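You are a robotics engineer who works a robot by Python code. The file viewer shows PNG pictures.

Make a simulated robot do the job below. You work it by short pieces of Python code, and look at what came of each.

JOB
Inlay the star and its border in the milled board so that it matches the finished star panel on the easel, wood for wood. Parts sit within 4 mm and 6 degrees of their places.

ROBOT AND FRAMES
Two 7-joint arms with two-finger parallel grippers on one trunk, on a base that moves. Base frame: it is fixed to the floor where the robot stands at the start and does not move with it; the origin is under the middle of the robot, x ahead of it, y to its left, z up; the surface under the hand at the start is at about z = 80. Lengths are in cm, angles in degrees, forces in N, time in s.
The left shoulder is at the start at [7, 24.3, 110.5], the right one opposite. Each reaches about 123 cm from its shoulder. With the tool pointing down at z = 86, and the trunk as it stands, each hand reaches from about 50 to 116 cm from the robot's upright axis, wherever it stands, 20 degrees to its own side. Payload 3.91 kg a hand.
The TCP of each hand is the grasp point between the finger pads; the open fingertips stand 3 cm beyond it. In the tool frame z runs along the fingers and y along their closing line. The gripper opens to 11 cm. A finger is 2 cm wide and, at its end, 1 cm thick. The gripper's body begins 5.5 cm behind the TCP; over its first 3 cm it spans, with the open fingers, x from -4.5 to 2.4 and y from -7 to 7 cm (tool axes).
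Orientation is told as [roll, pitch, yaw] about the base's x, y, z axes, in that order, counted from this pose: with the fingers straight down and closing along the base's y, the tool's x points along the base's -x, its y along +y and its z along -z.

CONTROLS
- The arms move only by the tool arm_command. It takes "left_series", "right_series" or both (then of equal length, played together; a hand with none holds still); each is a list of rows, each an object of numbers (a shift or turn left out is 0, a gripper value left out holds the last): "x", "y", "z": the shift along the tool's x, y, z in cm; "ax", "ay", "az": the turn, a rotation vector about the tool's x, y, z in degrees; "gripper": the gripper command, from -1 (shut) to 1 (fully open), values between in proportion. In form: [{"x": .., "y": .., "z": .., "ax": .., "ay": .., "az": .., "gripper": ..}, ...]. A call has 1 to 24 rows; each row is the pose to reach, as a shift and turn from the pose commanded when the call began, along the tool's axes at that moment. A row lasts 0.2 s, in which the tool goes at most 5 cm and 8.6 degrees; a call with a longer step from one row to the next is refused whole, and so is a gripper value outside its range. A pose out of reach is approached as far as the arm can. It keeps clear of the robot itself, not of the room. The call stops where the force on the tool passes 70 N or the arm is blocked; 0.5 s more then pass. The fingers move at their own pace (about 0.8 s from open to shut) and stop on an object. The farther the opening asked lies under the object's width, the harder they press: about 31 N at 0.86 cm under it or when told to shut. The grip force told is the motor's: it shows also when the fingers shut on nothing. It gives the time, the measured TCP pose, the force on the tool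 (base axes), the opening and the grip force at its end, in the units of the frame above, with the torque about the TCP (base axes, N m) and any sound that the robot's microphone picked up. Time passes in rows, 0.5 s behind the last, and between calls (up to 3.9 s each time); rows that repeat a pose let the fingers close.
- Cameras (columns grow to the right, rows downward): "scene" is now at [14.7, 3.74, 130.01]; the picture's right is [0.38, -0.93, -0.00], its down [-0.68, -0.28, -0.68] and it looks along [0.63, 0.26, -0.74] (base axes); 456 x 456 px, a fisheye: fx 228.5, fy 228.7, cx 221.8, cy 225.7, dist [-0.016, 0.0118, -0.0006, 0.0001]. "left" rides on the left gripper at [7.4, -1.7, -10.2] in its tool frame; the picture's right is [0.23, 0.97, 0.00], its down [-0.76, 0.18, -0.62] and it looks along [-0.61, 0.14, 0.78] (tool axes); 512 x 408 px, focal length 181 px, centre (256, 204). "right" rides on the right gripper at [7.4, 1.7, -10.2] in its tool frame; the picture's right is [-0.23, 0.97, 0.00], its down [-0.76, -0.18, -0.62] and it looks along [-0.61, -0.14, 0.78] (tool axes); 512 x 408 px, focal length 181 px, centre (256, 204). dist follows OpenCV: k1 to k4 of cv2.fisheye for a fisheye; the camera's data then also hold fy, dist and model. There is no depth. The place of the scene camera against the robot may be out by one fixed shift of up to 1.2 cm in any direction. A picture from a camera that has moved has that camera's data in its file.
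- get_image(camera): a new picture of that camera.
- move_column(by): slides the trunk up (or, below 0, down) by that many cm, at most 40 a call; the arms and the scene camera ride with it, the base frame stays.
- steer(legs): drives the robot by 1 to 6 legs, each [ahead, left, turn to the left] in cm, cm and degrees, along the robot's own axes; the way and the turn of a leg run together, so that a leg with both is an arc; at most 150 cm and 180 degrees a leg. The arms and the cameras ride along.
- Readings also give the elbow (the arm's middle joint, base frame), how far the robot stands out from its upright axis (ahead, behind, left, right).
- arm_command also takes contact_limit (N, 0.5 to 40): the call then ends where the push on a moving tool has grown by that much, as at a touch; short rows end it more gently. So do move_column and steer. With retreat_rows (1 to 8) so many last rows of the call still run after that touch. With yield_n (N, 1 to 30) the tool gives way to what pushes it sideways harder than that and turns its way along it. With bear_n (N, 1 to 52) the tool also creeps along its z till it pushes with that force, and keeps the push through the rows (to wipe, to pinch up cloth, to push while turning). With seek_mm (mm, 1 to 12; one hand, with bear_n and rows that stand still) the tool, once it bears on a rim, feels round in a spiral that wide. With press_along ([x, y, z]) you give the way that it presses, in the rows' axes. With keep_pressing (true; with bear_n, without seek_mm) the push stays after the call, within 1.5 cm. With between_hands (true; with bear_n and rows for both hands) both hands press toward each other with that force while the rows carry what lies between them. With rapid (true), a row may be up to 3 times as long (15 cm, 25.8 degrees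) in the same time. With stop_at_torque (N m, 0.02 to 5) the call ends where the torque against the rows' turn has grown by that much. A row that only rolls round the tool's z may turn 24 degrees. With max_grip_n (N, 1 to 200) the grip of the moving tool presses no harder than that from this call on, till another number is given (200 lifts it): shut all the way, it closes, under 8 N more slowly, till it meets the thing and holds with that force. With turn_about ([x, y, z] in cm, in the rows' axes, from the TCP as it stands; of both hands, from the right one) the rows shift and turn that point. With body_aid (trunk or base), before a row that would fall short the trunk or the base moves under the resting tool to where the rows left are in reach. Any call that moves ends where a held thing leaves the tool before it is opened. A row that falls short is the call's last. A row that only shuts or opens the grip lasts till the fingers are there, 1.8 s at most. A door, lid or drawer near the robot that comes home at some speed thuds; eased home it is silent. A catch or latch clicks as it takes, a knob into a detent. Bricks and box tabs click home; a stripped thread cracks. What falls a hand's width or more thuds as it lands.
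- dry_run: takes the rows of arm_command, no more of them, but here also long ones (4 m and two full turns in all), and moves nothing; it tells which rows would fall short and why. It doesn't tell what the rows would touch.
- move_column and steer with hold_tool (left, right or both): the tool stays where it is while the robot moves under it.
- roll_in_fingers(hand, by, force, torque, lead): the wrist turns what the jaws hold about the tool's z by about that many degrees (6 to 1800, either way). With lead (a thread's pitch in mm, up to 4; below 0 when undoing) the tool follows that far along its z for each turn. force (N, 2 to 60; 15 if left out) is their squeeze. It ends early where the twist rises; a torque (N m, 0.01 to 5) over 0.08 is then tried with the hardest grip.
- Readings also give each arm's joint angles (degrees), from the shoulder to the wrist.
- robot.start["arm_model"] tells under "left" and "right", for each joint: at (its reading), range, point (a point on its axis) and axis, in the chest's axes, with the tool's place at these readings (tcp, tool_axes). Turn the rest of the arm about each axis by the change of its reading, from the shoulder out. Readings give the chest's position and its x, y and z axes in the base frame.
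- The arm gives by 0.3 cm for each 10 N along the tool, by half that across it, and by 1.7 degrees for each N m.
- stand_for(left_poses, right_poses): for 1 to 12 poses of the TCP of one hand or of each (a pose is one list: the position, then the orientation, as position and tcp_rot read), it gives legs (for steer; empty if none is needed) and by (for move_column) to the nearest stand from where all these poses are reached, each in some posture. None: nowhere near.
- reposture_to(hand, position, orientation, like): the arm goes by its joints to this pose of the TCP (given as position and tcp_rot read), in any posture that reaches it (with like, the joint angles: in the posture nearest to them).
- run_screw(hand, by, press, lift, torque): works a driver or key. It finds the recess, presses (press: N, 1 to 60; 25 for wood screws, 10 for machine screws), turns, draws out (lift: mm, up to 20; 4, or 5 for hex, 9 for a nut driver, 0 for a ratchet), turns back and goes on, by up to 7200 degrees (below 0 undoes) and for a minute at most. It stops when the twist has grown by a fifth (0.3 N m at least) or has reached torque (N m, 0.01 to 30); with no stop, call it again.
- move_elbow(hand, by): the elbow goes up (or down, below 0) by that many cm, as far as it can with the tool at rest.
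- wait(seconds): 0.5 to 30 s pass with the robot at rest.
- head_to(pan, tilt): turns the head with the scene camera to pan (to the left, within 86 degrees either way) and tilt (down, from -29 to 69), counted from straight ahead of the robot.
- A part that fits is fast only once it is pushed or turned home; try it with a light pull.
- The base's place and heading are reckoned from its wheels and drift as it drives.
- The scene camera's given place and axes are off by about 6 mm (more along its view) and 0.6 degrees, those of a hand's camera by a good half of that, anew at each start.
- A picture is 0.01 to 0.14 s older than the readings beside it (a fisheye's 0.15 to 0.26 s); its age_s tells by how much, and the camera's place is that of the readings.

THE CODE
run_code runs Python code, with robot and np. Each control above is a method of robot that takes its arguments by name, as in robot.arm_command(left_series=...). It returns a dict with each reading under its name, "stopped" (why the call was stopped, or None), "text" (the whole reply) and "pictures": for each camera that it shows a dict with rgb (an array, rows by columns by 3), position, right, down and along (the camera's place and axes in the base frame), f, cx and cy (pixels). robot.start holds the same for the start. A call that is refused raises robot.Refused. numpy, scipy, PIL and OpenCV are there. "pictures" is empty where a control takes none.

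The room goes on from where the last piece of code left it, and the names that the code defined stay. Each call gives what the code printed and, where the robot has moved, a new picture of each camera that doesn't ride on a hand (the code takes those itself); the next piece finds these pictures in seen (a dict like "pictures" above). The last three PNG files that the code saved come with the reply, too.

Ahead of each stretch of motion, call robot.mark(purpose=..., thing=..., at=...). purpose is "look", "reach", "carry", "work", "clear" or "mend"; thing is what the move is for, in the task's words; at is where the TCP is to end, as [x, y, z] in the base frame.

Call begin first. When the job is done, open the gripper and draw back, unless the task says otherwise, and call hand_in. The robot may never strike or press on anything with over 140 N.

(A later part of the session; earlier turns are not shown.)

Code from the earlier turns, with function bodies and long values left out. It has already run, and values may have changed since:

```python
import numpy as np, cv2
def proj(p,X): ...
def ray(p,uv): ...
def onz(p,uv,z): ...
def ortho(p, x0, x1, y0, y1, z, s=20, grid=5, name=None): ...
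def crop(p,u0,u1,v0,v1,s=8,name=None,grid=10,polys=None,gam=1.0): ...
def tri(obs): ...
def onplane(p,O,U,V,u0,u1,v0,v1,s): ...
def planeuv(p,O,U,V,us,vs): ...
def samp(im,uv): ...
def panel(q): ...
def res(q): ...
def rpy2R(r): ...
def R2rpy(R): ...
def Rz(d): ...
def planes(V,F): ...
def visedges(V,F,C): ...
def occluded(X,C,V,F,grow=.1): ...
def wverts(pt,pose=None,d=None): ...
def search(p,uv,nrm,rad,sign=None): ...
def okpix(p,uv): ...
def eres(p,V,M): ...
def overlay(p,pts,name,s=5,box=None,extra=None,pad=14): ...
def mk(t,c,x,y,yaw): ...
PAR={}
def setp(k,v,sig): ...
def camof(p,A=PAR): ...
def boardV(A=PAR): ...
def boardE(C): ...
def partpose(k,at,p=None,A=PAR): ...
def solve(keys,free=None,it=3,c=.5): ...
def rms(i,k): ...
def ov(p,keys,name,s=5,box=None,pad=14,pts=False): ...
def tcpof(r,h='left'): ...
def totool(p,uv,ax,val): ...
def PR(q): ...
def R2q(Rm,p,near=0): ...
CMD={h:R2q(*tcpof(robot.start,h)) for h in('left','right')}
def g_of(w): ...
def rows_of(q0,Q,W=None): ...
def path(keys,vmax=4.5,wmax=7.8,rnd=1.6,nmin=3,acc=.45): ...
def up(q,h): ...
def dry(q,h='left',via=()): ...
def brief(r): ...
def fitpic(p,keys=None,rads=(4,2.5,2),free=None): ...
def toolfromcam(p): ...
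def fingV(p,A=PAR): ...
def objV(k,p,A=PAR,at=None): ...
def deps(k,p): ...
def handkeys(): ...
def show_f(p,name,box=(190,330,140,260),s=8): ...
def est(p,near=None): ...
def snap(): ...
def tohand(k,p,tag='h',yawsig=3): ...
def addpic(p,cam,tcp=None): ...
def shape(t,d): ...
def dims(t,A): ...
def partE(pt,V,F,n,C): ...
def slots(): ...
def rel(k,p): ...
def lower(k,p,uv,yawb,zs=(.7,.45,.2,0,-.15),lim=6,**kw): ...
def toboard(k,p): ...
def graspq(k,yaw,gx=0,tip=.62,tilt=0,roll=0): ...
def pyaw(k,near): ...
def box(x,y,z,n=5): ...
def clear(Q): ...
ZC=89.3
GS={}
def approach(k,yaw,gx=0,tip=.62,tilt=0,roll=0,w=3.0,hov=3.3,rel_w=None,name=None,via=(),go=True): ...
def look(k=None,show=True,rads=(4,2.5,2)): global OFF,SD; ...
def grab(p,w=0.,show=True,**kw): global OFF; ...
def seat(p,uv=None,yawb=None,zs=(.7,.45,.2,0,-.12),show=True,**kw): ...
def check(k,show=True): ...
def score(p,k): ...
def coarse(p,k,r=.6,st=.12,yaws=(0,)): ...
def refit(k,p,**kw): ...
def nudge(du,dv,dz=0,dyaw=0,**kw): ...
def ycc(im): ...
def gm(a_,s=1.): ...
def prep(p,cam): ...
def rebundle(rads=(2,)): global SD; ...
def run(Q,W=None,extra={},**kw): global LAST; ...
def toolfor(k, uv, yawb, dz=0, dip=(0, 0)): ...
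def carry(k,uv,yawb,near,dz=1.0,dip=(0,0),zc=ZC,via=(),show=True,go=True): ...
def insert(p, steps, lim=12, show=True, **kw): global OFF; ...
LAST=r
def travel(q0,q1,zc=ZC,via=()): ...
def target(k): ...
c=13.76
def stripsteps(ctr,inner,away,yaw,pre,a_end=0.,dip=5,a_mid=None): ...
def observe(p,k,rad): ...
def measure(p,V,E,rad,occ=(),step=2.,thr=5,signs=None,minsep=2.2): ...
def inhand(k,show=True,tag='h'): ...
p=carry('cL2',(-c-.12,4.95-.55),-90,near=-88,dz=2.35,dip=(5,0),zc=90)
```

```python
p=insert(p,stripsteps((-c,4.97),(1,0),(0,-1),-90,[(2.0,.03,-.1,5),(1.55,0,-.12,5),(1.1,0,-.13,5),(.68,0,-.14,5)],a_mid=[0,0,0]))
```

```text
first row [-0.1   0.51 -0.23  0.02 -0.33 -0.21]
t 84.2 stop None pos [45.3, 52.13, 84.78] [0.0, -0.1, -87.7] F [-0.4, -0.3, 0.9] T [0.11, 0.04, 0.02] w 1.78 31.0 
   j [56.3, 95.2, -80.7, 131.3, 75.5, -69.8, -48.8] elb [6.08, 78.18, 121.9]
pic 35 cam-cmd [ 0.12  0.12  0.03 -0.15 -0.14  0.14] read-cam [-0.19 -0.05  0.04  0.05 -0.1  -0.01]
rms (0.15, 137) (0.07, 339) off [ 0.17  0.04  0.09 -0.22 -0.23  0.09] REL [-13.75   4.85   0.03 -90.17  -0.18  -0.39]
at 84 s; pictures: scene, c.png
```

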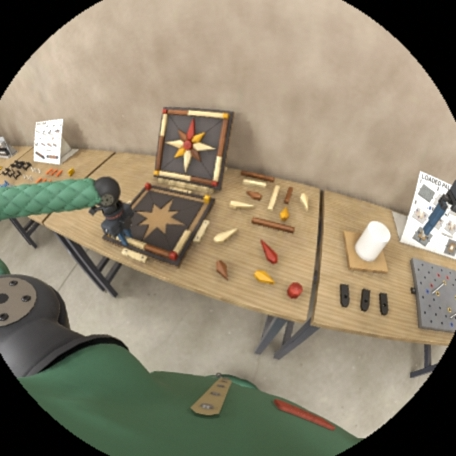

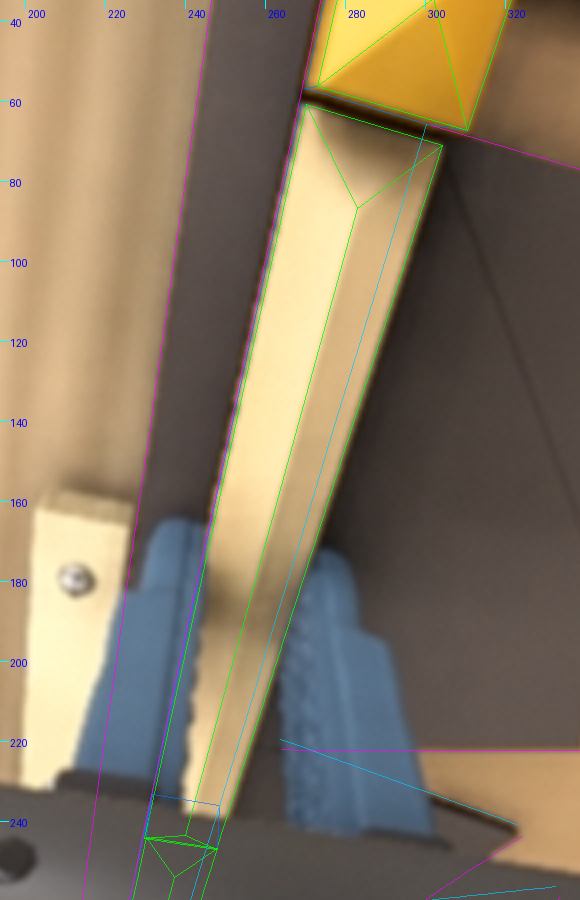

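```python
toboard('cL2',p);OFF=np.array([-.1,.05,.25,-.2,-.25,.2])
approach('bL1',-88,tip=.65,rel_w=2.9,name='long brown border strip',hov=2.8,w=2.9)
p=target('bL1')
```

```text
rows 16 clear (17.36, 24.18) (19.27, 24.27) g [ 71.84   8.24  83.57 -87.54   0.    -0.  ]
t 88.9 stop None pos [71.77, 8.14, 86.4] [0.0, 0.0, -87.8] F [-0.3, -0.1, 0.5] T [-0.02, -0.02, -0.02] w 2.91 0.2 
   j [69.2, 36.8, -80.4, 107.7, 73.0, -91.8, -18.6] elb [49.92, 53.69, 105.27]
pic 36 cam-cmd [-0.09  0.05  0.24 -0.4  -0.22  0.25] read-cam [-0.08 -0.1   0.03 -0.06 -0.03 -0.05]
{'bL1': (0.26, 176), 'cL1': (0.13, 172), 'bS2': (0.14, 106), 'cR2': (0.21, 81), 'cR3': (0.16, 5), 'rR': (0.2, 114), 'bR2': (0.08, 189), 'yR1': (0.14, 41), 'yR2': (0.19, 64)}
off [-0.07  0.04  0.26 -0.45 -0.29  0.29] sd [0.03 0.03 0.03 0.07 0.04 0.03]
bL1@t [71.84  8.24 92.48] [0.03 0.02 0.05]
coarse bL1 [0. 0. 0.] 4.13
at 89 s; pictures: scene, a.png
```

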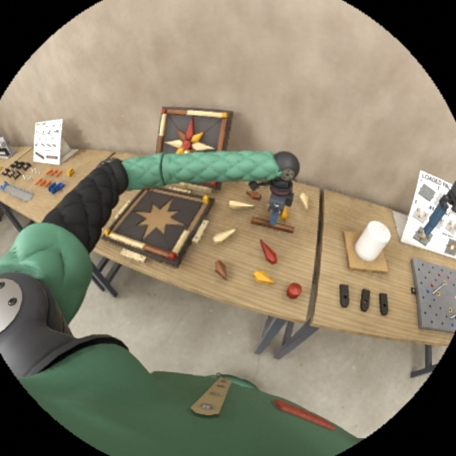

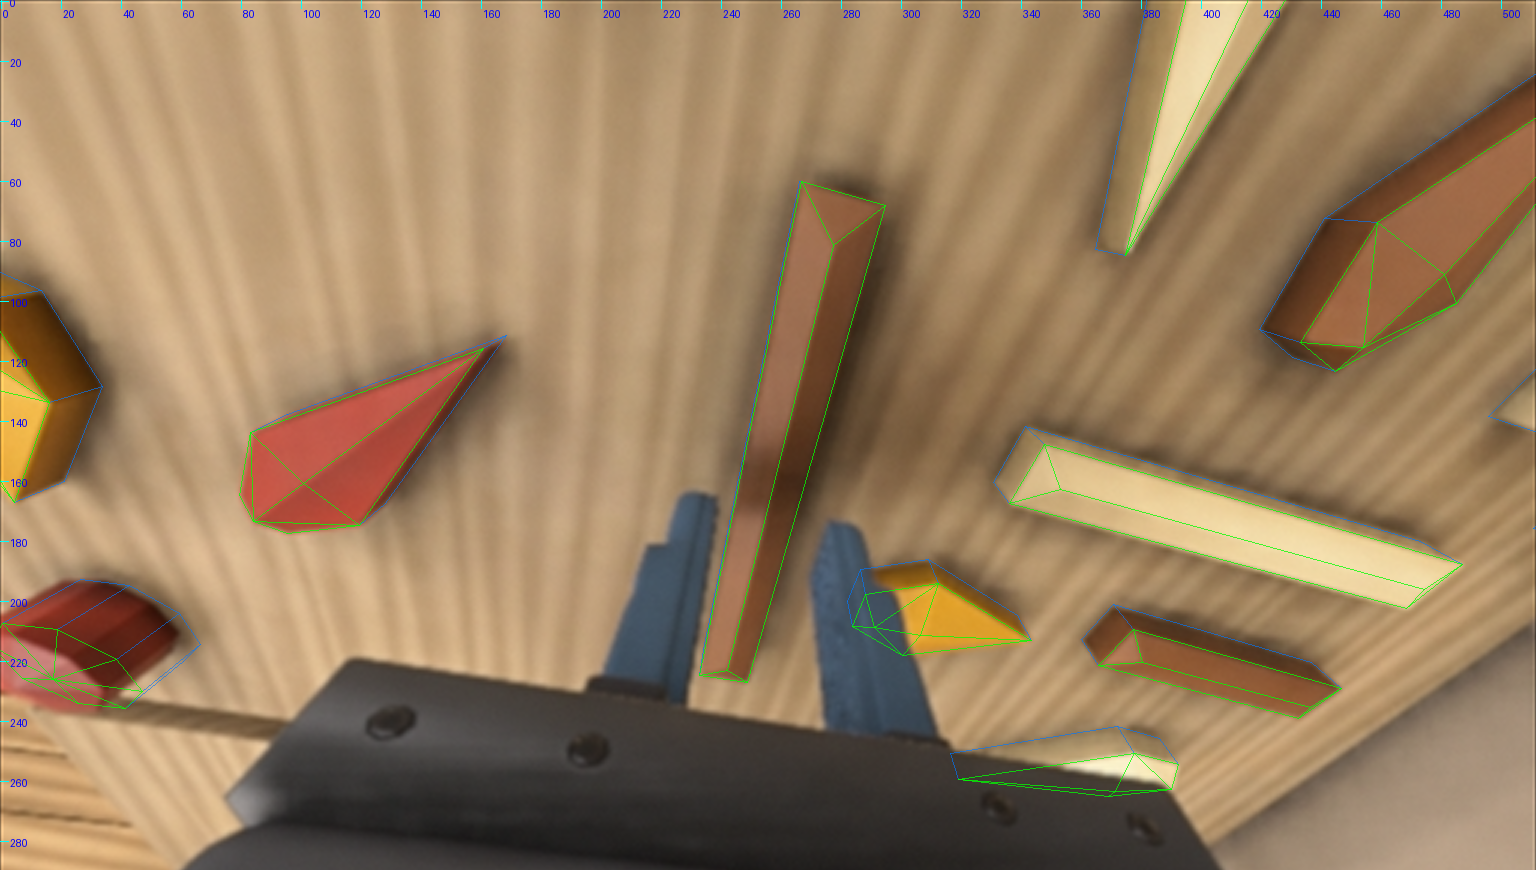

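```python
p=grab(p,show=False)
OFFB=np.array([.05,.1,.1,-.2,-.4,.35])
p=carry('bL1',(4.97-.55,-c-.12),180,near=2,dz=2.35,dip=(0,5),zc=90)
print(PAR['yB2@b'],PAR['cS1@b'])
```

```text
corr [-0.03  0.   -2.81  0.27  0.04 -0.09] clear (19.27, 24.28)
t 90.4 stop None pos [71.81, 8.18, 83.52] [-0.4, 0.0, -87.2] F [0.1, -1.0, -0.4] T [0.03, -0.03, 0.01] w 1.8 31.0 
   j [67.9, 36.5, -81.8, 106.4, 71.4, -89.9, -18.6] elb [49.53, 53.52, 104.44]
pic 37 cam-cmd [-0.19 -0.05  0.2  -0.27 -0.16  0.6 ] read-cam [ 0.09  0.03  0.01  0.14 -0.14  0.09]
in hand from table pose [-0.02 -0.05  3.39] yaw off 0.2332900659155399
bL1@h [-0.04 -0.01  3.39 -0.08 -0.11  0.02] [0.02 0.02 0.06 0.52 0.56 0.14] (0.19, 140)
bL1@h [-0.04 -0.01  3.39 -0.04 -0.01 -0.01] [0.01 0.01 0.02 0.19 0.15 0.09] (0.2, 140)
rows 16 clear (12.97, 24.2) (13.47, 31.73) q [64.42 34.44 87.13  2.33 -5.32 -0.1 ]
t 94.6 stop None pos [64.25, 34.24, 87.07] [-5.1, 0.2, 2.1] F [1.2, -0.4, -0.5] T [0.03, -0.01, -0.02] w 1.8 30.6 
   j [58.0, 66.0, -69.2, 118.6, 77.7, -84.0, 52.4] elb [29.31, 72.15, 109.14]
pic 38 cam-cmd [ 0.07 -0.04  0.03 -0.38 -0.23  0.24] read-cam [-0.19 -0.06  0.01 -0.04  0.04  0.21]
{'bL1': (0.16, 106), 'cL1': (0.24, 10), 'cS1': (0.41, 49), 'bS2': (0.11, 19), 'rB1': (0.18, 37), 'cR1': (0.25, 151), 'cR2': (0.21, 7), 'cR3': (0.33, 22), 'yR1': (0.2, 54), 'board': (0.09, 335)}
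off [ 0.01  0.13 -0.01 -0.38 -0.24  0.28] sd [0.02 0.02 0.02 0.04 0.03 0.03]
bL1@h [-0.03 -0.01  3.39 -0.05  0.02  0.07] [0.02 0.01 0.02 0.19 0.15 0.08]
rel [  4.38 -13.83   2.24 179.74  -4.82  -0.05] target [  4.42 -13.88] 180
[ 13.82 -13.76  -1.03] [  -7.89  -13.72 -180.02]
at 95 s; pictures: scene, a.png
```

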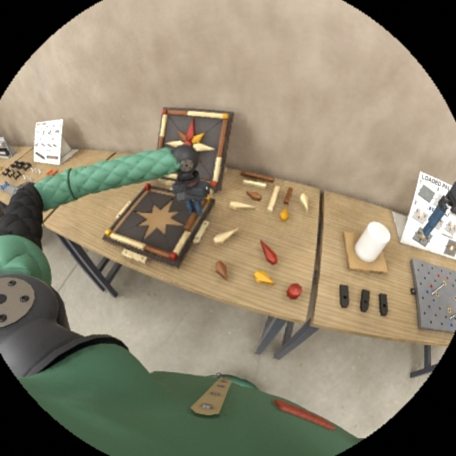

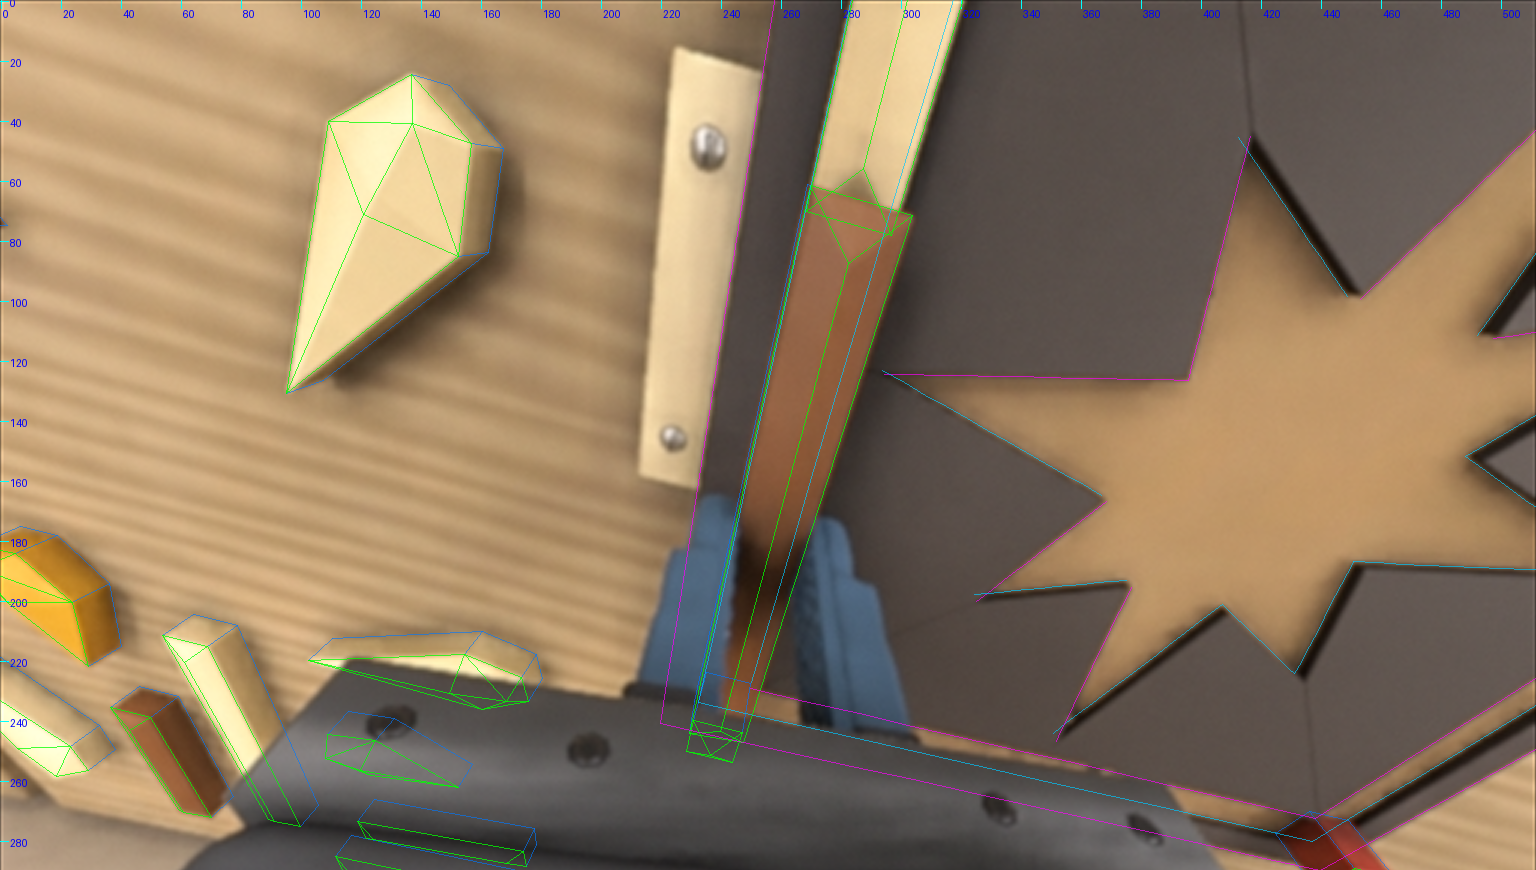

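```python
LONGPRE=[(2.0,.03,-.1,5),(1.55,0,-.12,5),(1.1,0,-.13,5),(.68,0,-.14,5)]
p=insert(p,stripsteps((5.02,-c),(0,1),(-1,0),180,LONGPRE,a_mid=[0,0,0]))
```

```text
first row [ 0.61  0.   -0.25  0.26 -0.18  0.04]
t 96.8 stop None pos [64.78, 34.12, 84.85] [-0.6, 0.0, 2.6] F [0.3, 0.6, -1.0] T [0.02, -0.02, -0.04] w 1.8 30.7 
   j [59.1, 64.0, -72.3, 117.6, 73.7, -86.3, 54.5] elb [30.69, 71.49, 108.21]
pic 39 cam-cmd [ 0.05  0.13  0.12 -0.23 -0.38  0.31] read-cam [-0.29 -0.18  0.01  0.03 -0.11 -0.14]
rms (0.13, 113) (0.07, 299) off [-0.06  0.08  0.09 -0.14 -0.41  0.36] REL [   4.95  -13.8     0.02 -179.76   -0.17    0.08]
at 97 s; pictures: scene, c.png
```

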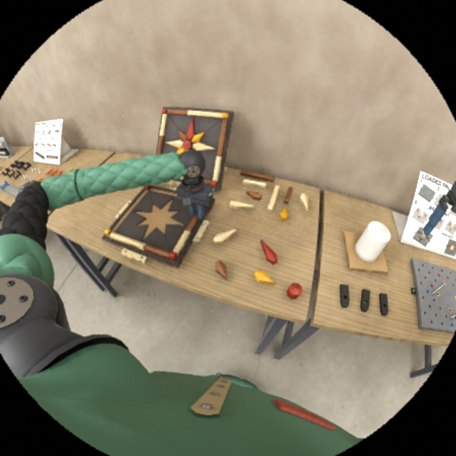

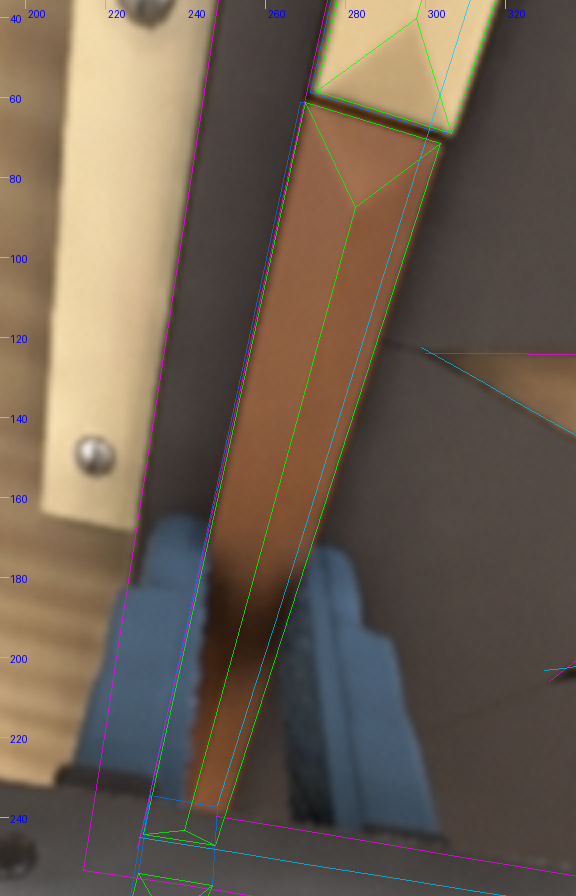

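```python
toboard('bL1',p);OFF=np.array([-.05,.05,.2,-.2,-.3,.3])
approach('bS2',-2,tip=.65,rel_w=2.9,name='short brown border strip',hov=2.8,w=2.9)
p=target('bS2')
```

```text
rows 13 clear (7.82, 6.09) (21.14, 6.09) g [90.82  5.82 83.58 -2.3   0.   -0.  ]
t 100.7 stop None pos [90.64, 5.77, 86.27] [0.1, 0.0, -2.0] F [0.2, 0.6, 1.2] T [0.0, 0.06, 0.0] w 2.88 0.1 
   j [70.4, 23.5, -74.7, 77.3, 70.5, -92.4, 48.8] elb [55.19, 42.2, 104.71]
pic 40 cam-cmd [-0.08  0.1   0.02  0.11 -0.23  0.34] read-cam [-0.15 -0.1   0.07 -0.01  0.03 -0.04]
{'bL2': (0.12, 108), 'cL1': (0.17, 171), 'cS2': (0.17, 118), 'bS2': (0.17, 97), 'cR2': (0.53, 19), 'cR3': (0.19, 146), 'bR2': (0.21, 106), 'yR1': (0.1, 52)}
off [-0.19  0.03  0.01  0.05 -0.27  0.31] sd [0.03 0.03 0.02 0.07 0.06 0.04]
bS2@t [90.84  5.82 -2.29] [0.04 0.03 0.09]
coarse bS2 [0. 0. 0.] 4.12
at 101 s; pictures: scene, a.png
```

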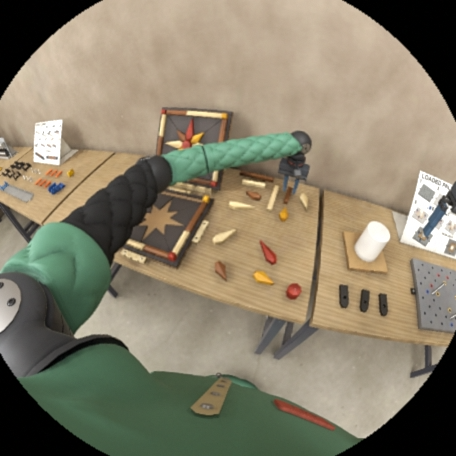

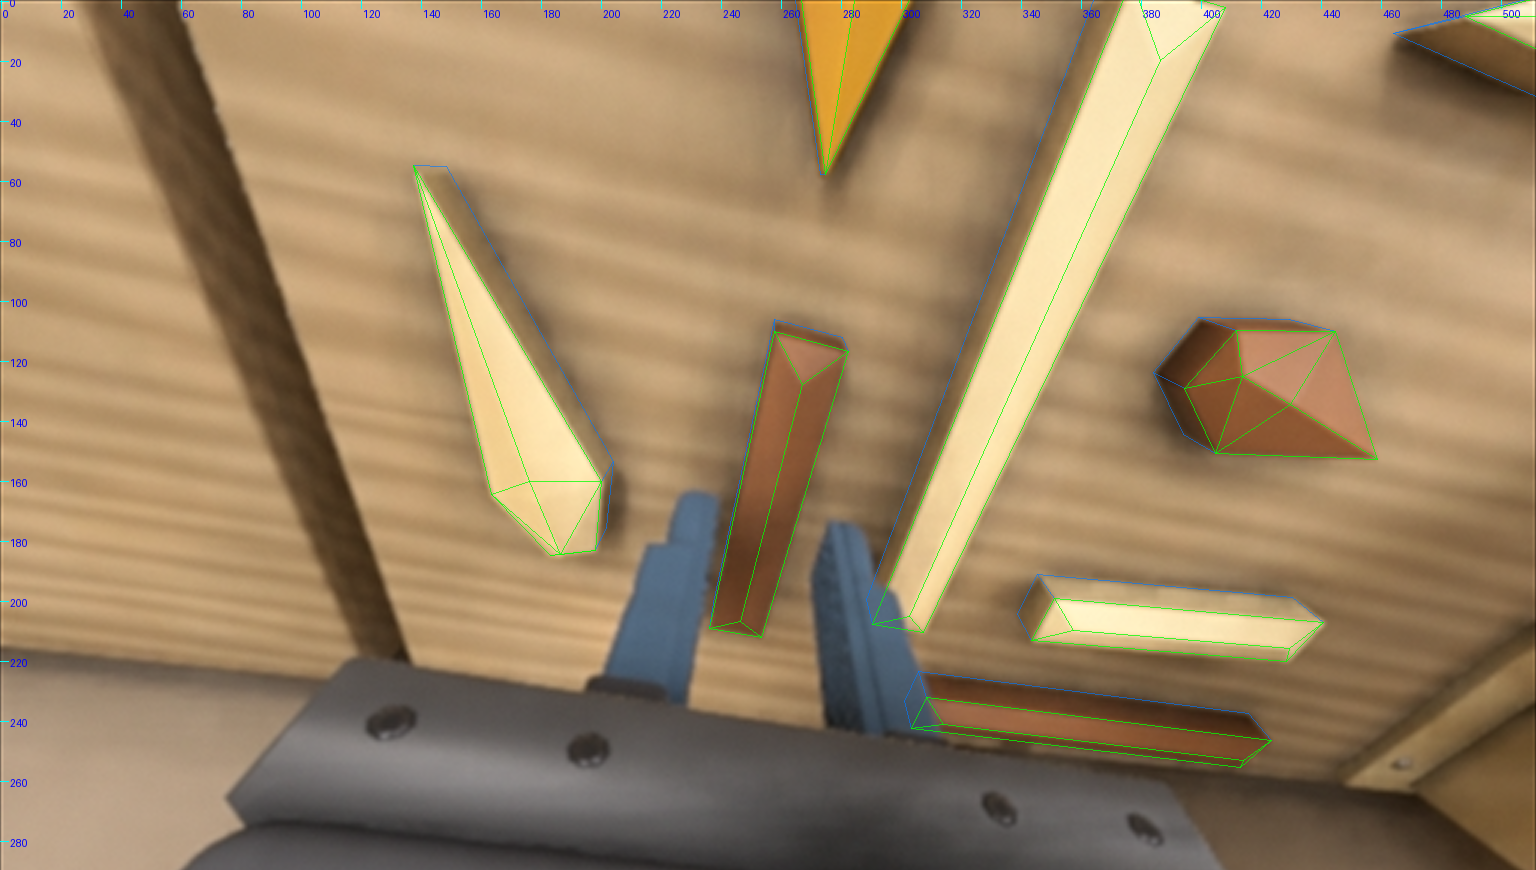

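```python
p=grab(p,show=False)
OFFB=np.array([.05,.1,.05,-.05,-.3,.3])
p=carry('bS2',(c+.12,7.87-.8),-90,near=-88,dz=1.1,dip=(-5,0),via=[[74.5,29,ZC,-50,0,-3]])
print(PAR['rB1@b'])
```

```text
corr [ 0.17  0.02 -2.61 -0.25 -0.03 -0.01] clear (21.14, 6.07)
t 102.1 stop None pos [90.93, 5.63, 83.73] [0.2, 0.1, -2.7] F [-0.5, -0.7, 0.2] T [0.03, 0.01, -0.01] w 1.8 30.9 
   j [69.8, 23.0, -76.0, 75.7, 70.3, -90.6, 47.7] elb [55.42, 42.03, 104.21]
pic 41 cam-cmd [-0.04  0.08  0.14 -0.22 -0.12  0.46] read-cam [-0.06 -0.24  0.01 -0.14  0.06 -0.06]
in hand from table pose [ 0.1  -0.02  3.56] yaw off -0.27738952892938684
bS2@h [ 0.08 -0.02  3.56 -0.13  0.12 -0.13] [0.03 0.02 0.05 0.56 0.47 0.2 ] (0.14, 104)
bS2@h [ 0.08 -0.01  3.56 -0.04  0.01 -0.04] [0.01 0.01 0.02 0.2  0.15 0.12] (0.14, 104)
rows 16 clear (3.86, 5.9) (3.75, 21.99) q [ 72.75  55.34  86.05 -87.69   0.39  -5.08]
t 106.5 stop None pos [72.54, 55.17, 85.89] [5.1, 0.1, -87.6] F [-0.2, -0.4, -0.5] T [0.01, -0.03, 0.0] w 1.8 30.6 
   j [64.9, 72.8, -76.4, 101.0, 77.7, -76.6, -59.0] elb [24.85, 74.83, 113.67]
pic 42 cam-cmd [-0.03 -0.03 -0.14  0.08 -0.18  0.26] read-cam [-0.13 -0.04  0.04 -0.04 -0.2   0.03]
{'cS1': (0.26, 14), 'bS2': (0.12, 106), 'rB1': (0.21, 80), 'rB2': (0.22, 4), 'board': (0.11, 268)}
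off [-0.04  0.02 -0.17  0.08 -0.18  0.2 ] sd [0.04 0.03 0.03 0.07 0.07 0.05]
bS2@h [ 0.08 -0.02  3.56 -0.06  0.   -0.11] [0.02 0.01 0.02 0.19 0.14 0.11]
rel [ 13.78   7.01   0.87 -89.81   0.11  -5.13] target [13.88  7.07] -90
[13.79 13.76 -0.4 ]
at 107 s; pictures: scene, a.png
```

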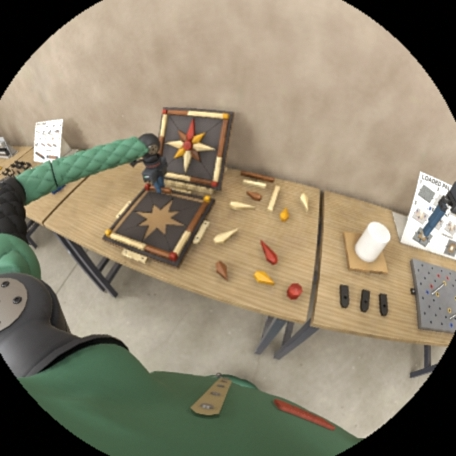

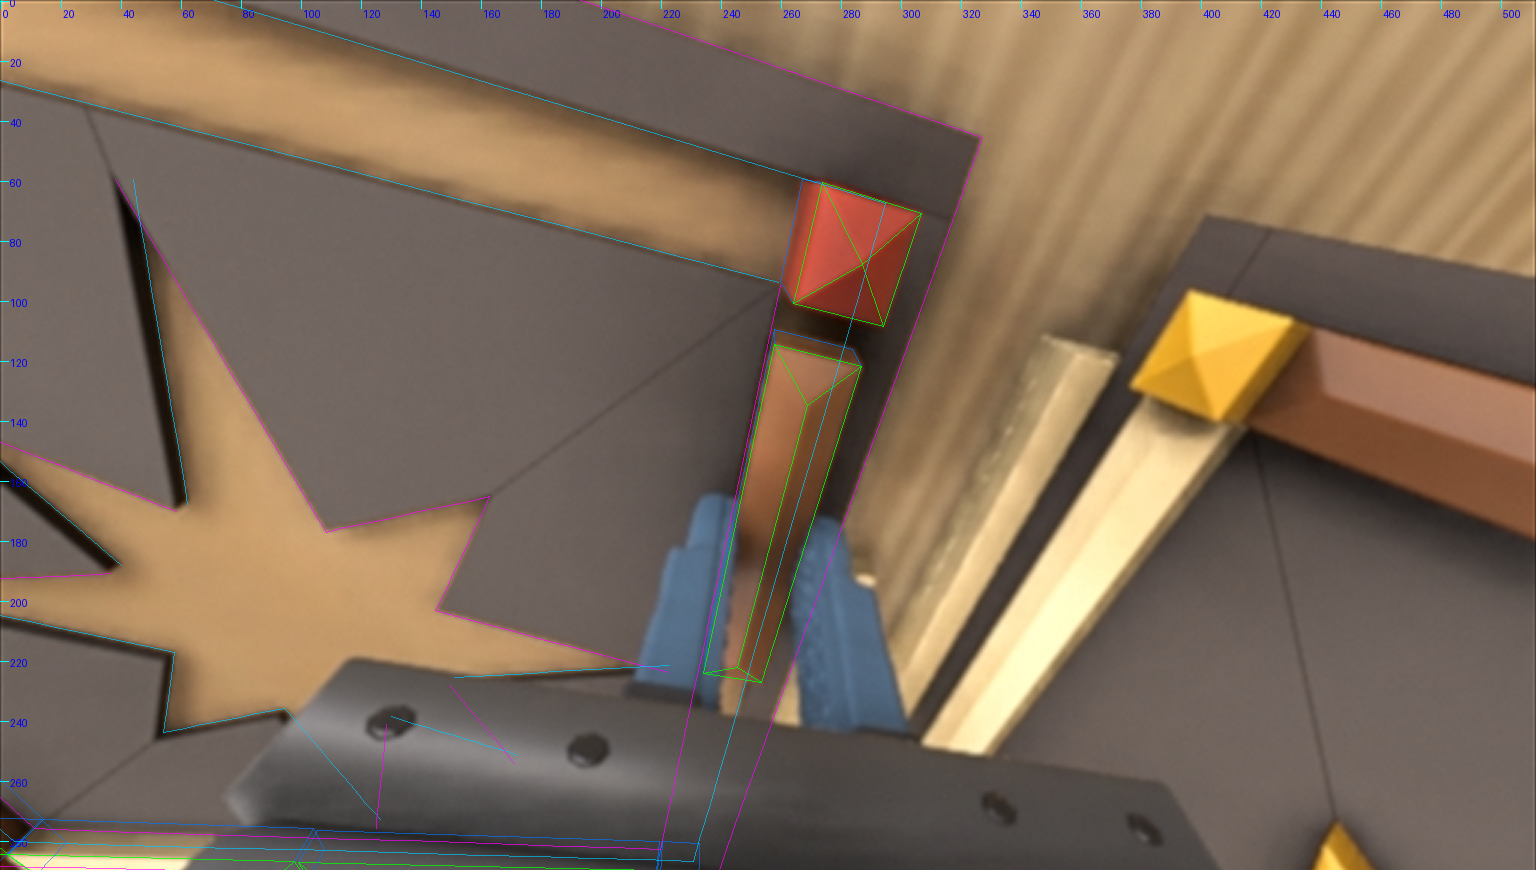

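```python
def stripsteps(ctr,inner,away,yaw,pre,a_end=0.,dip=5,a_mid=None):
    ctr,inner,away=map(lambda v:np.array(v,float),(ctr,inner,away))
    am=a_mid if a_mid is not None else [a_end+.25,a_end+.16,a_end+.08]
    rows=list(pre)+[(.3,am[0],-.12,dip),(.27,am[1],.11,dip),(.14,am[2],.11,dip/2),(.0,a_end,.06,0),(-.1,a_end,.03,0)]
    return [(*(ctr+a_*away+c_*inner),z,yaw,*(d*inner)) for z,a_,c_,d in rows]
p=insert(p,stripsteps((c,7.9),(-1,0),(0,-1),-90,[(.6,.45,-.14,5)]))
```

```text
first row [ 0.11  0.45 -0.26 -0.19 -0.11  0.13]
t 108.2 stop None pos [72.85, 56.03, 84.97] [0.1, 0.1, -88.0] F [-1.2, 0.6, 0.9] T [-0.02, 0.01, 0.01] w 1.8 30.9 
   j [65.0, 71.1, -76.5, 97.4, 80.4, -80.6, -61.8] elb [26.46, 73.94, 113.22]
pic 43 cam-cmd [ 0.09 -0.01 -0.07 -0.11 -0.29  0.34] read-cam [-0.17 -0.11 -0.01 -0.05  0.03 -0.18]
rms (0.11, 89) (0.12, 232) off [ 0.04 -0.06 -0.04 -0.06 -0.15  0.23] REL [ 13.8    7.81   0.02 -90.14   0.03   0.03]
at 108 s; pictures: scene, c.png
```

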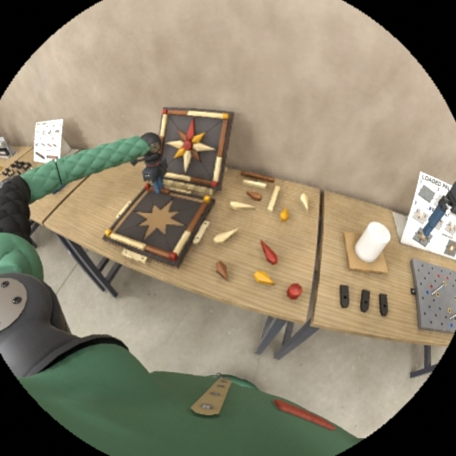

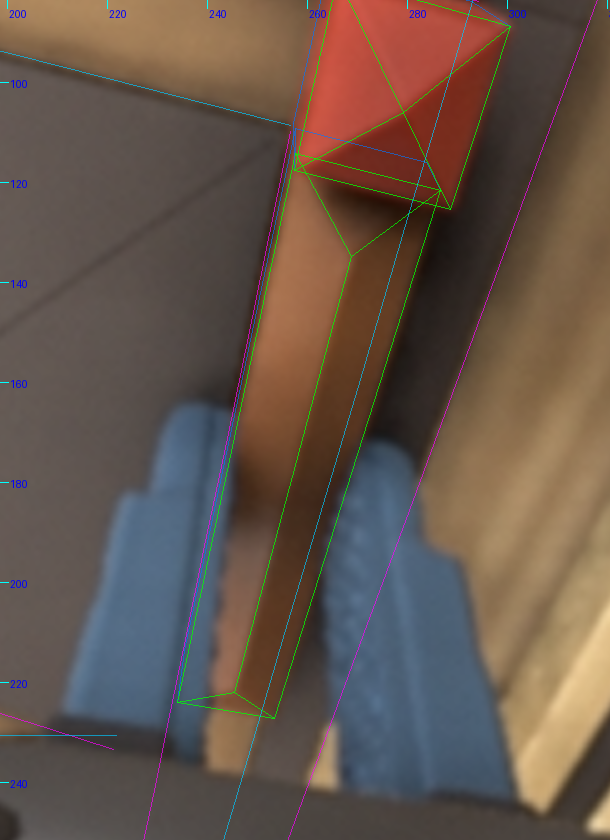

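```python
robot.mark(purpose='work',thing='short brown border strip',at=est(p)[:3].tolist())
nudge(0,.11,.03);p=check('bS2',show=False)
toboard('bS2',p);OFF=np.array([-.1,.05,.05,-.1,-.2,.3])
approach('cS2',-85,tip=.65,rel_w=2.9,name='short cream border strip',hov=2.8,w=2.9,via=[[74,32,ZC,-87,0,0],[80,22,ZC,-86,0,0]],go=False)
```

```text
t 108.6 stop None pos [72.93, 56.1, 85.03] [0.0, 0.1, -87.9] F [-1.6, -1.3, 0.9] T [-0.1, 0.07, 0.06] w 1.8 30.3 
   j [65.0, 71.1, -76.5, 97.2, 80.5, -80.7, -61.9] elb [26.46, 73.94, 113.22]
pic 44 cam-cmd [-0.04 -0.17 -0.07 -0.11 -0.4   0.39] read-cam [ 0.04  0.01  0.03  0.05  0.13 -0.13]
rms (0.12, 86) (0.11, 239) off [ 0.05 -0.13 -0.08 -0.06 -0.22  0.23] REL [ 13.81   7.86   0.02 -90.13  -0.03   0.04]
rows 16 clear (2.44, 2.69) (2.49, 2.77) g [ 92.64  21.12  83.59 -84.85   0.    -0.  ]
every row is in reach
at 109 s; pictures: scene
```

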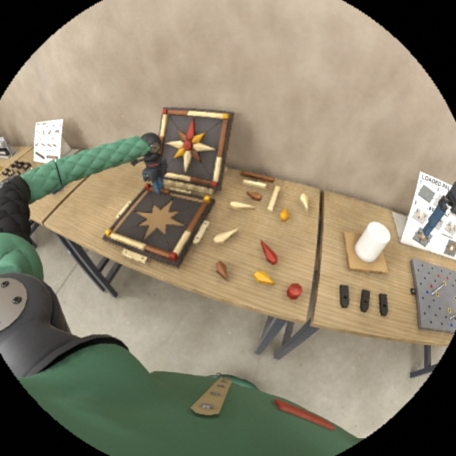

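```python
approach('cS2',-85,tip=.65,rel_w=2.9,name='short cream border strip',hov=2.8,w=2.9,via=[[74,32,ZC,-87,0,0],[80,22,ZC,-86,0,0]])
p=target('cS2')
```

```text
rows 16 clear (2.44, 2.69) (2.49, 2.77) g [ 92.64  21.12  83.59 -84.85   0.    -0.  ]
t 113.4 stop None pos [92.64, 21.14, 86.44] [0.2, -0.1, -85.1] F [0.6, 1.3, -0.7] T [-0.08, 0.02, 0.02] w 2.89 0.1 
   j [73.0, 34.4, -78.2, 77.3, 75.7, -88.3, -43.5] elb [52.11, 51.62, 108.26]
pic 45 cam-cmd [-0.2   0.15 -0.03 -0.35 -0.26  0.25] read-cam [ 0.1  -0.07  0.13  0.   -0.02 -0.16]
{'bL2': (0.16, 181), 'cL1': (0.16, 44), 'cS2': (0.3, 114), 'cR2': (0.29, 203), 'bR2': (0.16, 89)}
off [-0.08  0.12  0.04 -0.37 -0.23  0.22] sd [0.04 0.03 0.03 0.06 0.07 0.05]
cS2@t [92.65 21.14 95.07] [0.03 0.03 0.09]
coarse cS2 [0. 0. 0.] 7.58
at 113 s; pictures: scene, a.png
```

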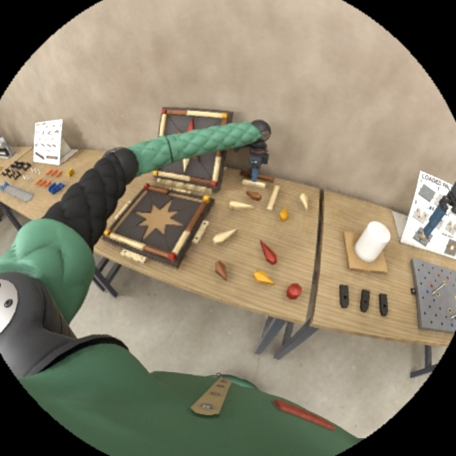

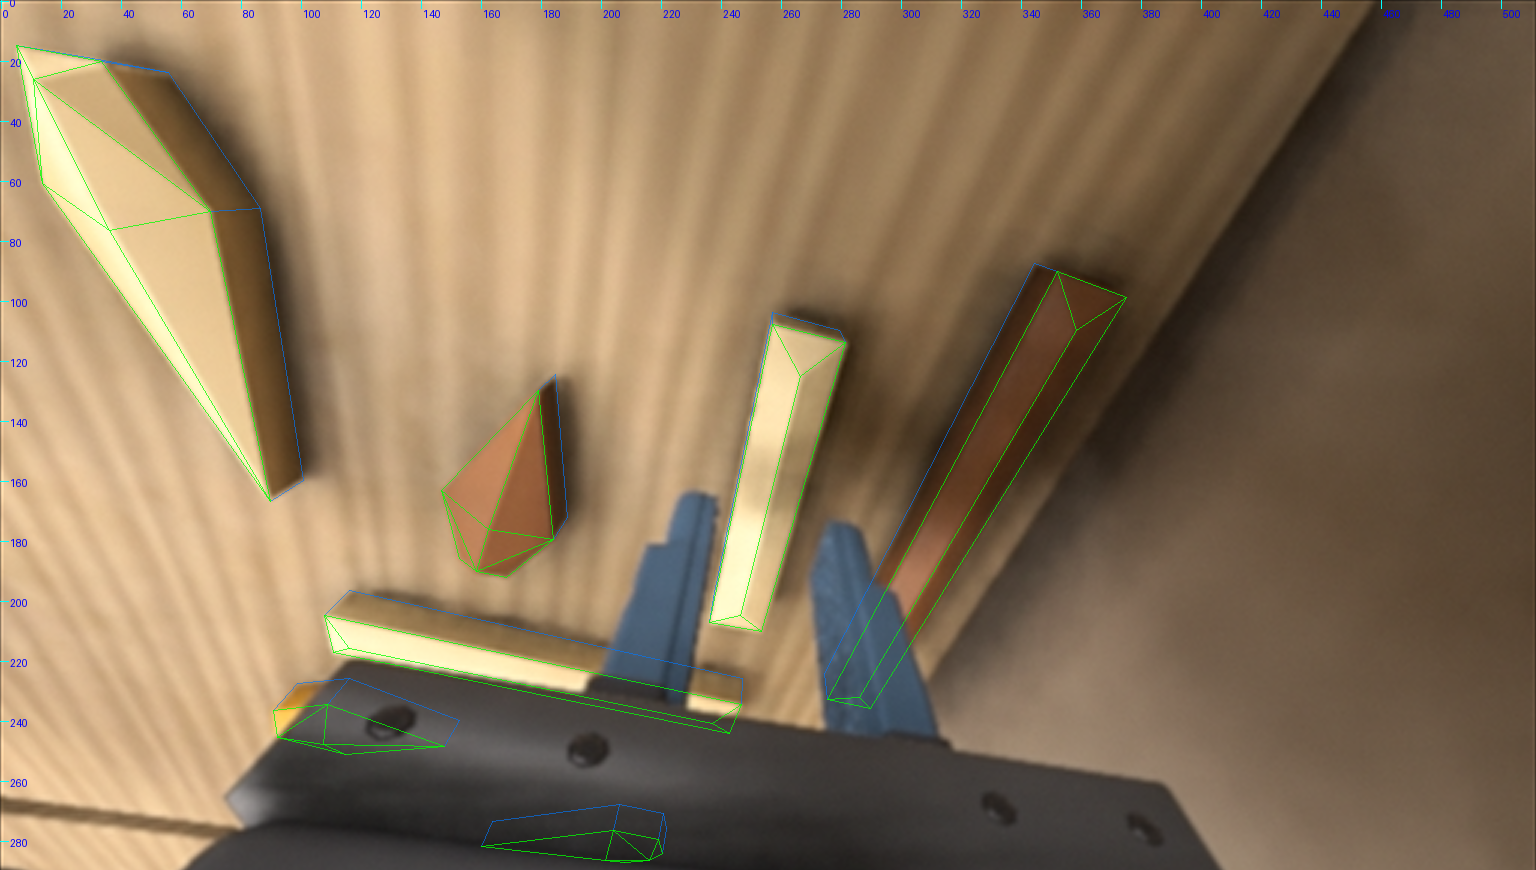

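```python
p=grab(p,show=False)
OFFB=np.array([.05,.05,-.05,-.1,-.25,.25])
p=carry('cS2',(7.88-.8,c+.12),180,near=2,dz=1.1,dip=(0,-5),via=[[80,22,ZC,-65,1,0],[72,31,ZC,-45,2.5,0]])
```

```text
corr [-0.02 -0.05 -2.79  0.19  0.03  0.08] clear (2.47, 2.77)
t 114.8 stop None pos [92.57, 20.99, 83.5] [-0.2, 0.0, -84.6] F [-0.3, -0.2, 0.0] T [0.01, 0.02, 0.0] w 1.8 31.3 
   j [71.5, 33.7, -78.5, 76.0, 74.6, -86.9, -43.5] elb [51.93, 51.17, 106.71]
pic 46 cam-cmd [ 0.05  0.04  0.08 -0.05 -0.3   0.37] read-cam [-0.2  -0.07 -0.13  0.02  0.05  0.05]
in hand from table pose [ 0.04 -0.01  3.37] yaw off 0.3073516850089675
cS2@h [ 0.06 -0.01  3.38  0.24 -0.06  0.34] [0.03 0.02 0.05 0.52 0.47 0.17] (0.16, 113)
cS2@h [ 0.06 -0.    3.37  0.02  0.01  0.15] [0.01 0.01 0.02 0.19 0.15 0.11] (0.15, 113)
rows 17 clear (2.6, 2.69) (11.12, 29.01) q [66.05 61.69 85.88  2.51  4.86  0.2 ]
t 119.4 stop None pos [65.95, 61.44, 86.28] [4.7, 0.0, 2.2] F [-0.7, 0.6, -0.3] T [0.0, -0.02, -0.03] w 1.8 30.8 
   j [63.0, 79.6, -75.8, 104.1, 77.9, -81.0, 27.6] elb [19.23, 76.93, 115.12]
pic 47 cam-cmd [ 0.09 -0.1   0.12 -0.43 -0.4   0.22] read-cam [-0.14 -0.1   0.22  0.03 -0.01  0.01]
{'cS2': (0.4, 103), 'bS2': (0.08, 42), 'rB1': (0.16, 4), 'board': (0.09, 250)}
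off [-0.03 -0.12  0.14 -0.34 -0.4   0.24] sd [0.03 0.03 0.03 0.09 0.08 0.06]
cS2@h [ 0.07 -0.    3.37 -0.02  0.02  0.16] [0.02 0.01 0.02 0.19 0.14 0.1 ]
rel [  6.98  13.7    1.3  179.76   4.9   -0.  ] target [ 7.08 13.88] 180
at 119 s; pictures: scene, a.png
```

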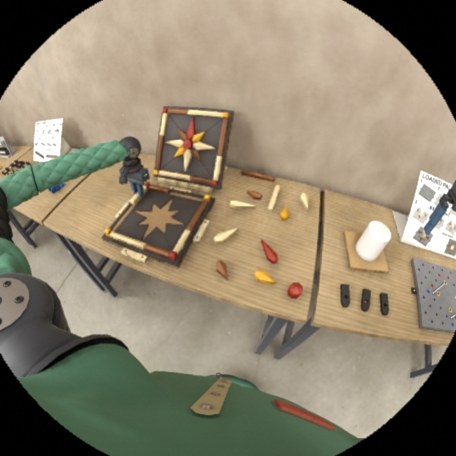

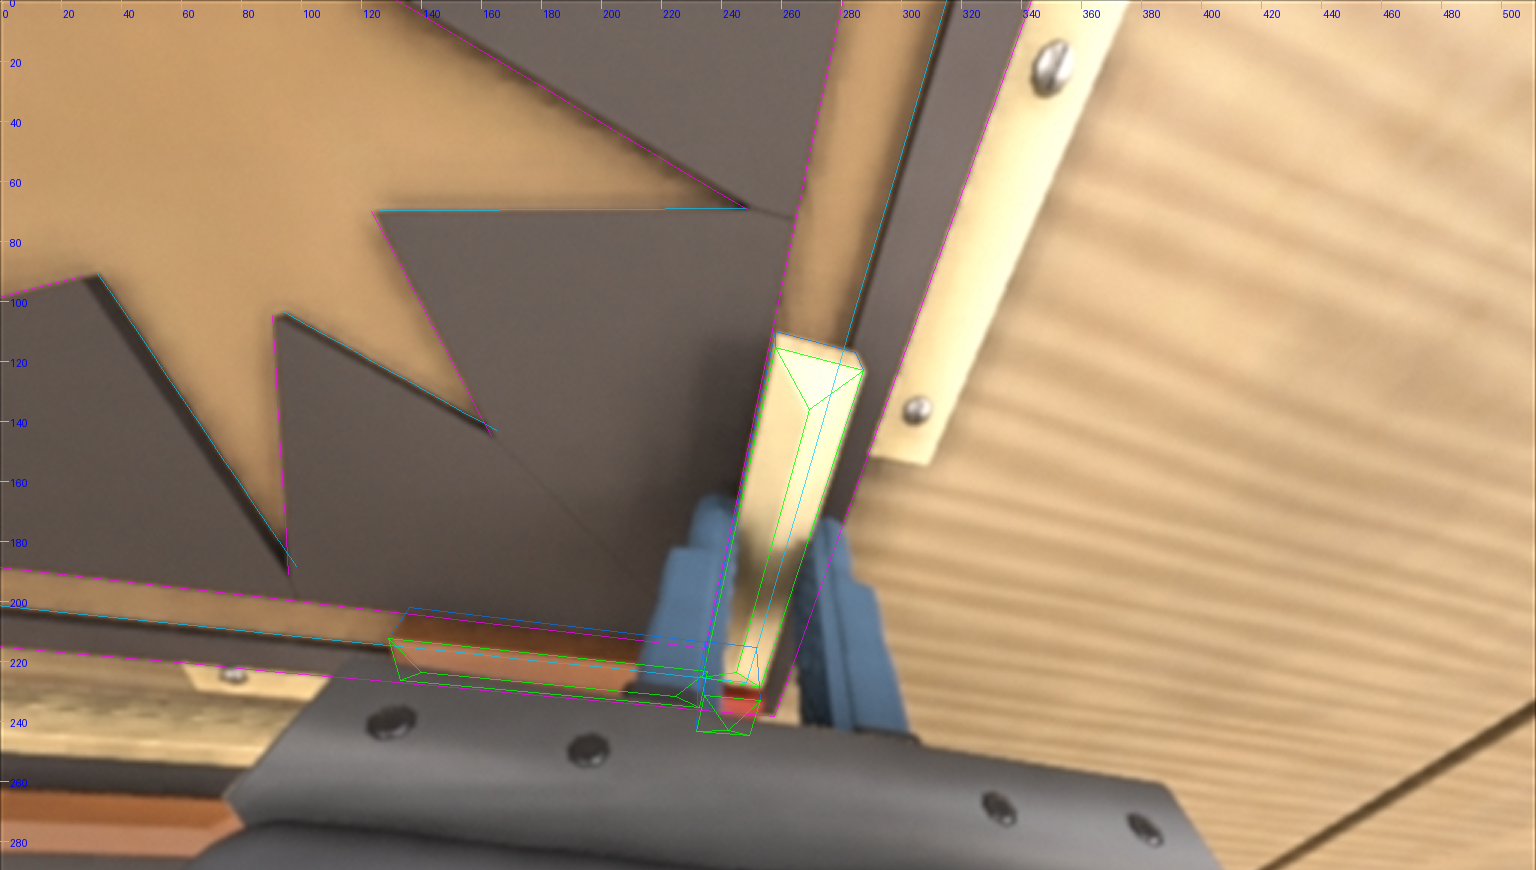

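```python
p=insert(p,stripsteps((7.95,c),(0,-1),(-1,0),179.92,[(.95,.65,-.12,5),(.6,.45,-.14,5)]))
```

```text
first row [ 0.32  0.19 -0.35  0.16  0.1   0.01]
t 121.1 stop None pos [66.9, 61.81, 84.79] [-0.3, 0.1, 2.5] F [-4.7, -1.4, 6.8] T [-0.02, 0.09, -0.17] w 1.8 31.0 
   j [61.7, 78.9, -75.1, 100.7, 82.5, -78.0, 24.3] elb [19.94, 76.81, 114.9]
pic 48 cam-cmd [-0.01 -0.09  0.28 -0.24 -0.43  0.36] read-cam [-0.05 -0.09 -0.03 -0.02 -0.08 -0.03]
rms (0.36, 101) (0.11, 252) off [-0.08 -0.11  0.24 -0.28 -0.33  0.4 ] REL [  7.89  13.75   0.   179.97   0.07   0.16]
at 121 s; pictures: scene, c.png
```

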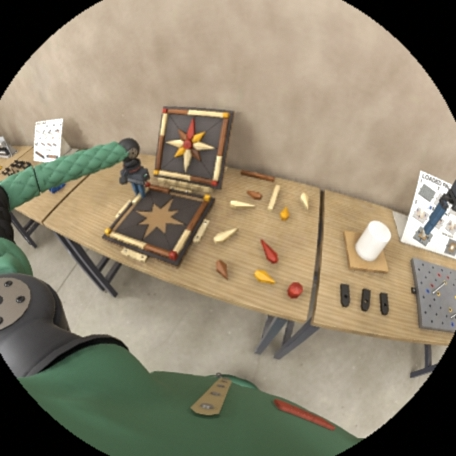

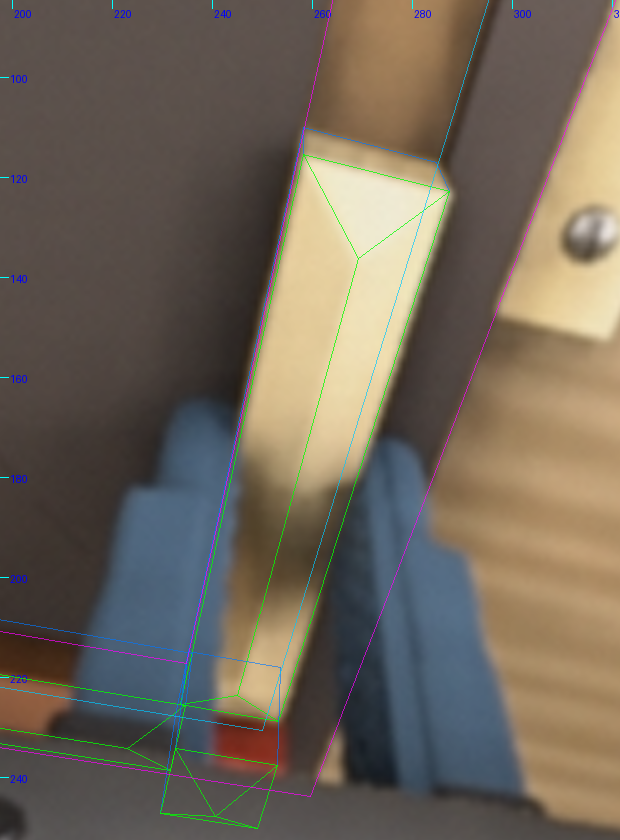

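```python
def approach(k,yaw,gx=0,tip=.62,tilt=0,roll=0,w=3.0,hov=3.3,rel_w=None,name=None,via=(),go=True,zc=None):
    GS.update(k=k,yaw=yaw,gx=gx,tip=tip,tilt=tilt,roll=roll,w=w,name=name)
    g=graspq(k,pyaw(k,yaw),gx,tip,tilt,roll); q0=CMD['left']; F=np.array(LAST['left_contact_force']); pre=[];Wp=[]
    if rel_w and np.linalg.norm(F)>3.5: q0=q0.copy();q0[:3]+=F*[.012,.012,.025];pre=[q0];Wp=[None]
    Q=list(travel(q0,up(g,hov)-OFF,via=via,zc=zc or ZC))
    W=[(rel_w if (rel_w and q[2]<q0[2]+2.5 and i<4) else w) for i,q in enumerate(Q)]
    if rel_w: Q=pre+[q0]+Q;W=Wp+[rel_w]+W
    print('rows',len(Q),'clear',clear(Q),clear([g]),'g',g)
    d=robot.dry_run(left_series=rows_of(CMD['left'],Q[:24]))['text']
    if d!='every row is in reach' or not go or min(clear(Q))<.3: print('NOT MOVED',d); return False
    robot.mark(purpose='reach',thing=name,at=g[:3].tolist())
    for i in range(0,len(Q),24):
        if run(Q[i:i+24],W[i:i+24])['stopped']: return False
    return True
toboard('cS2',p);OFF=np.array([-.12,.05,.05,-.05,-.25,.3])
if approach('cL1',0,tip=.65,rel_w=2.9,name='long cream border strip',hov=2.8,w=2.9,via=[[73,32,ZC,1,0,0]]): p=target('cL1')
```

```text
rows 18 clear (5.17, 10.15) (15.64, 10.23) g [86.69 11.26 83.59  0.29  0.    0.  ]
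t 126.2 stop None pos [86.74, 11.03, 86.44] [-0.1, 0.2, 0.1] F [-0.2, 0.1, -0.7] T [-0.01, -0.03, 0.02] w 2.9 0.1 
   j [71.1, 31.0, -77.0, 86.0, 73.6, -91.4, 53.1] elb [53.1, 49.27, 106.08]
pic 49 cam-cmd [-0.   -0.01  0.18 -0.22 -0.44  0.52] read-cam [-0.07 -0.16 -0.08 -0.02  0.09 -0.02]
{'cL1': (0.17, 147), 'cR2': (0.56, 121), 'cR3': (0.2, 113), 'bR2': (0.21, 92), 'yR1': (0.12, 139)}
off [ 0.02 -0.03  0.14 -0.14 -0.42  0.48] sd [0.03 0.03 0.02 0.08 0.04 0.04]
cL1@t [86.7  11.26  0.28] [0.03 0.02 0.04]
coarse cL1 [0. 0. 0.] 6.87
at 126 s; pictures: scene, a.png
```

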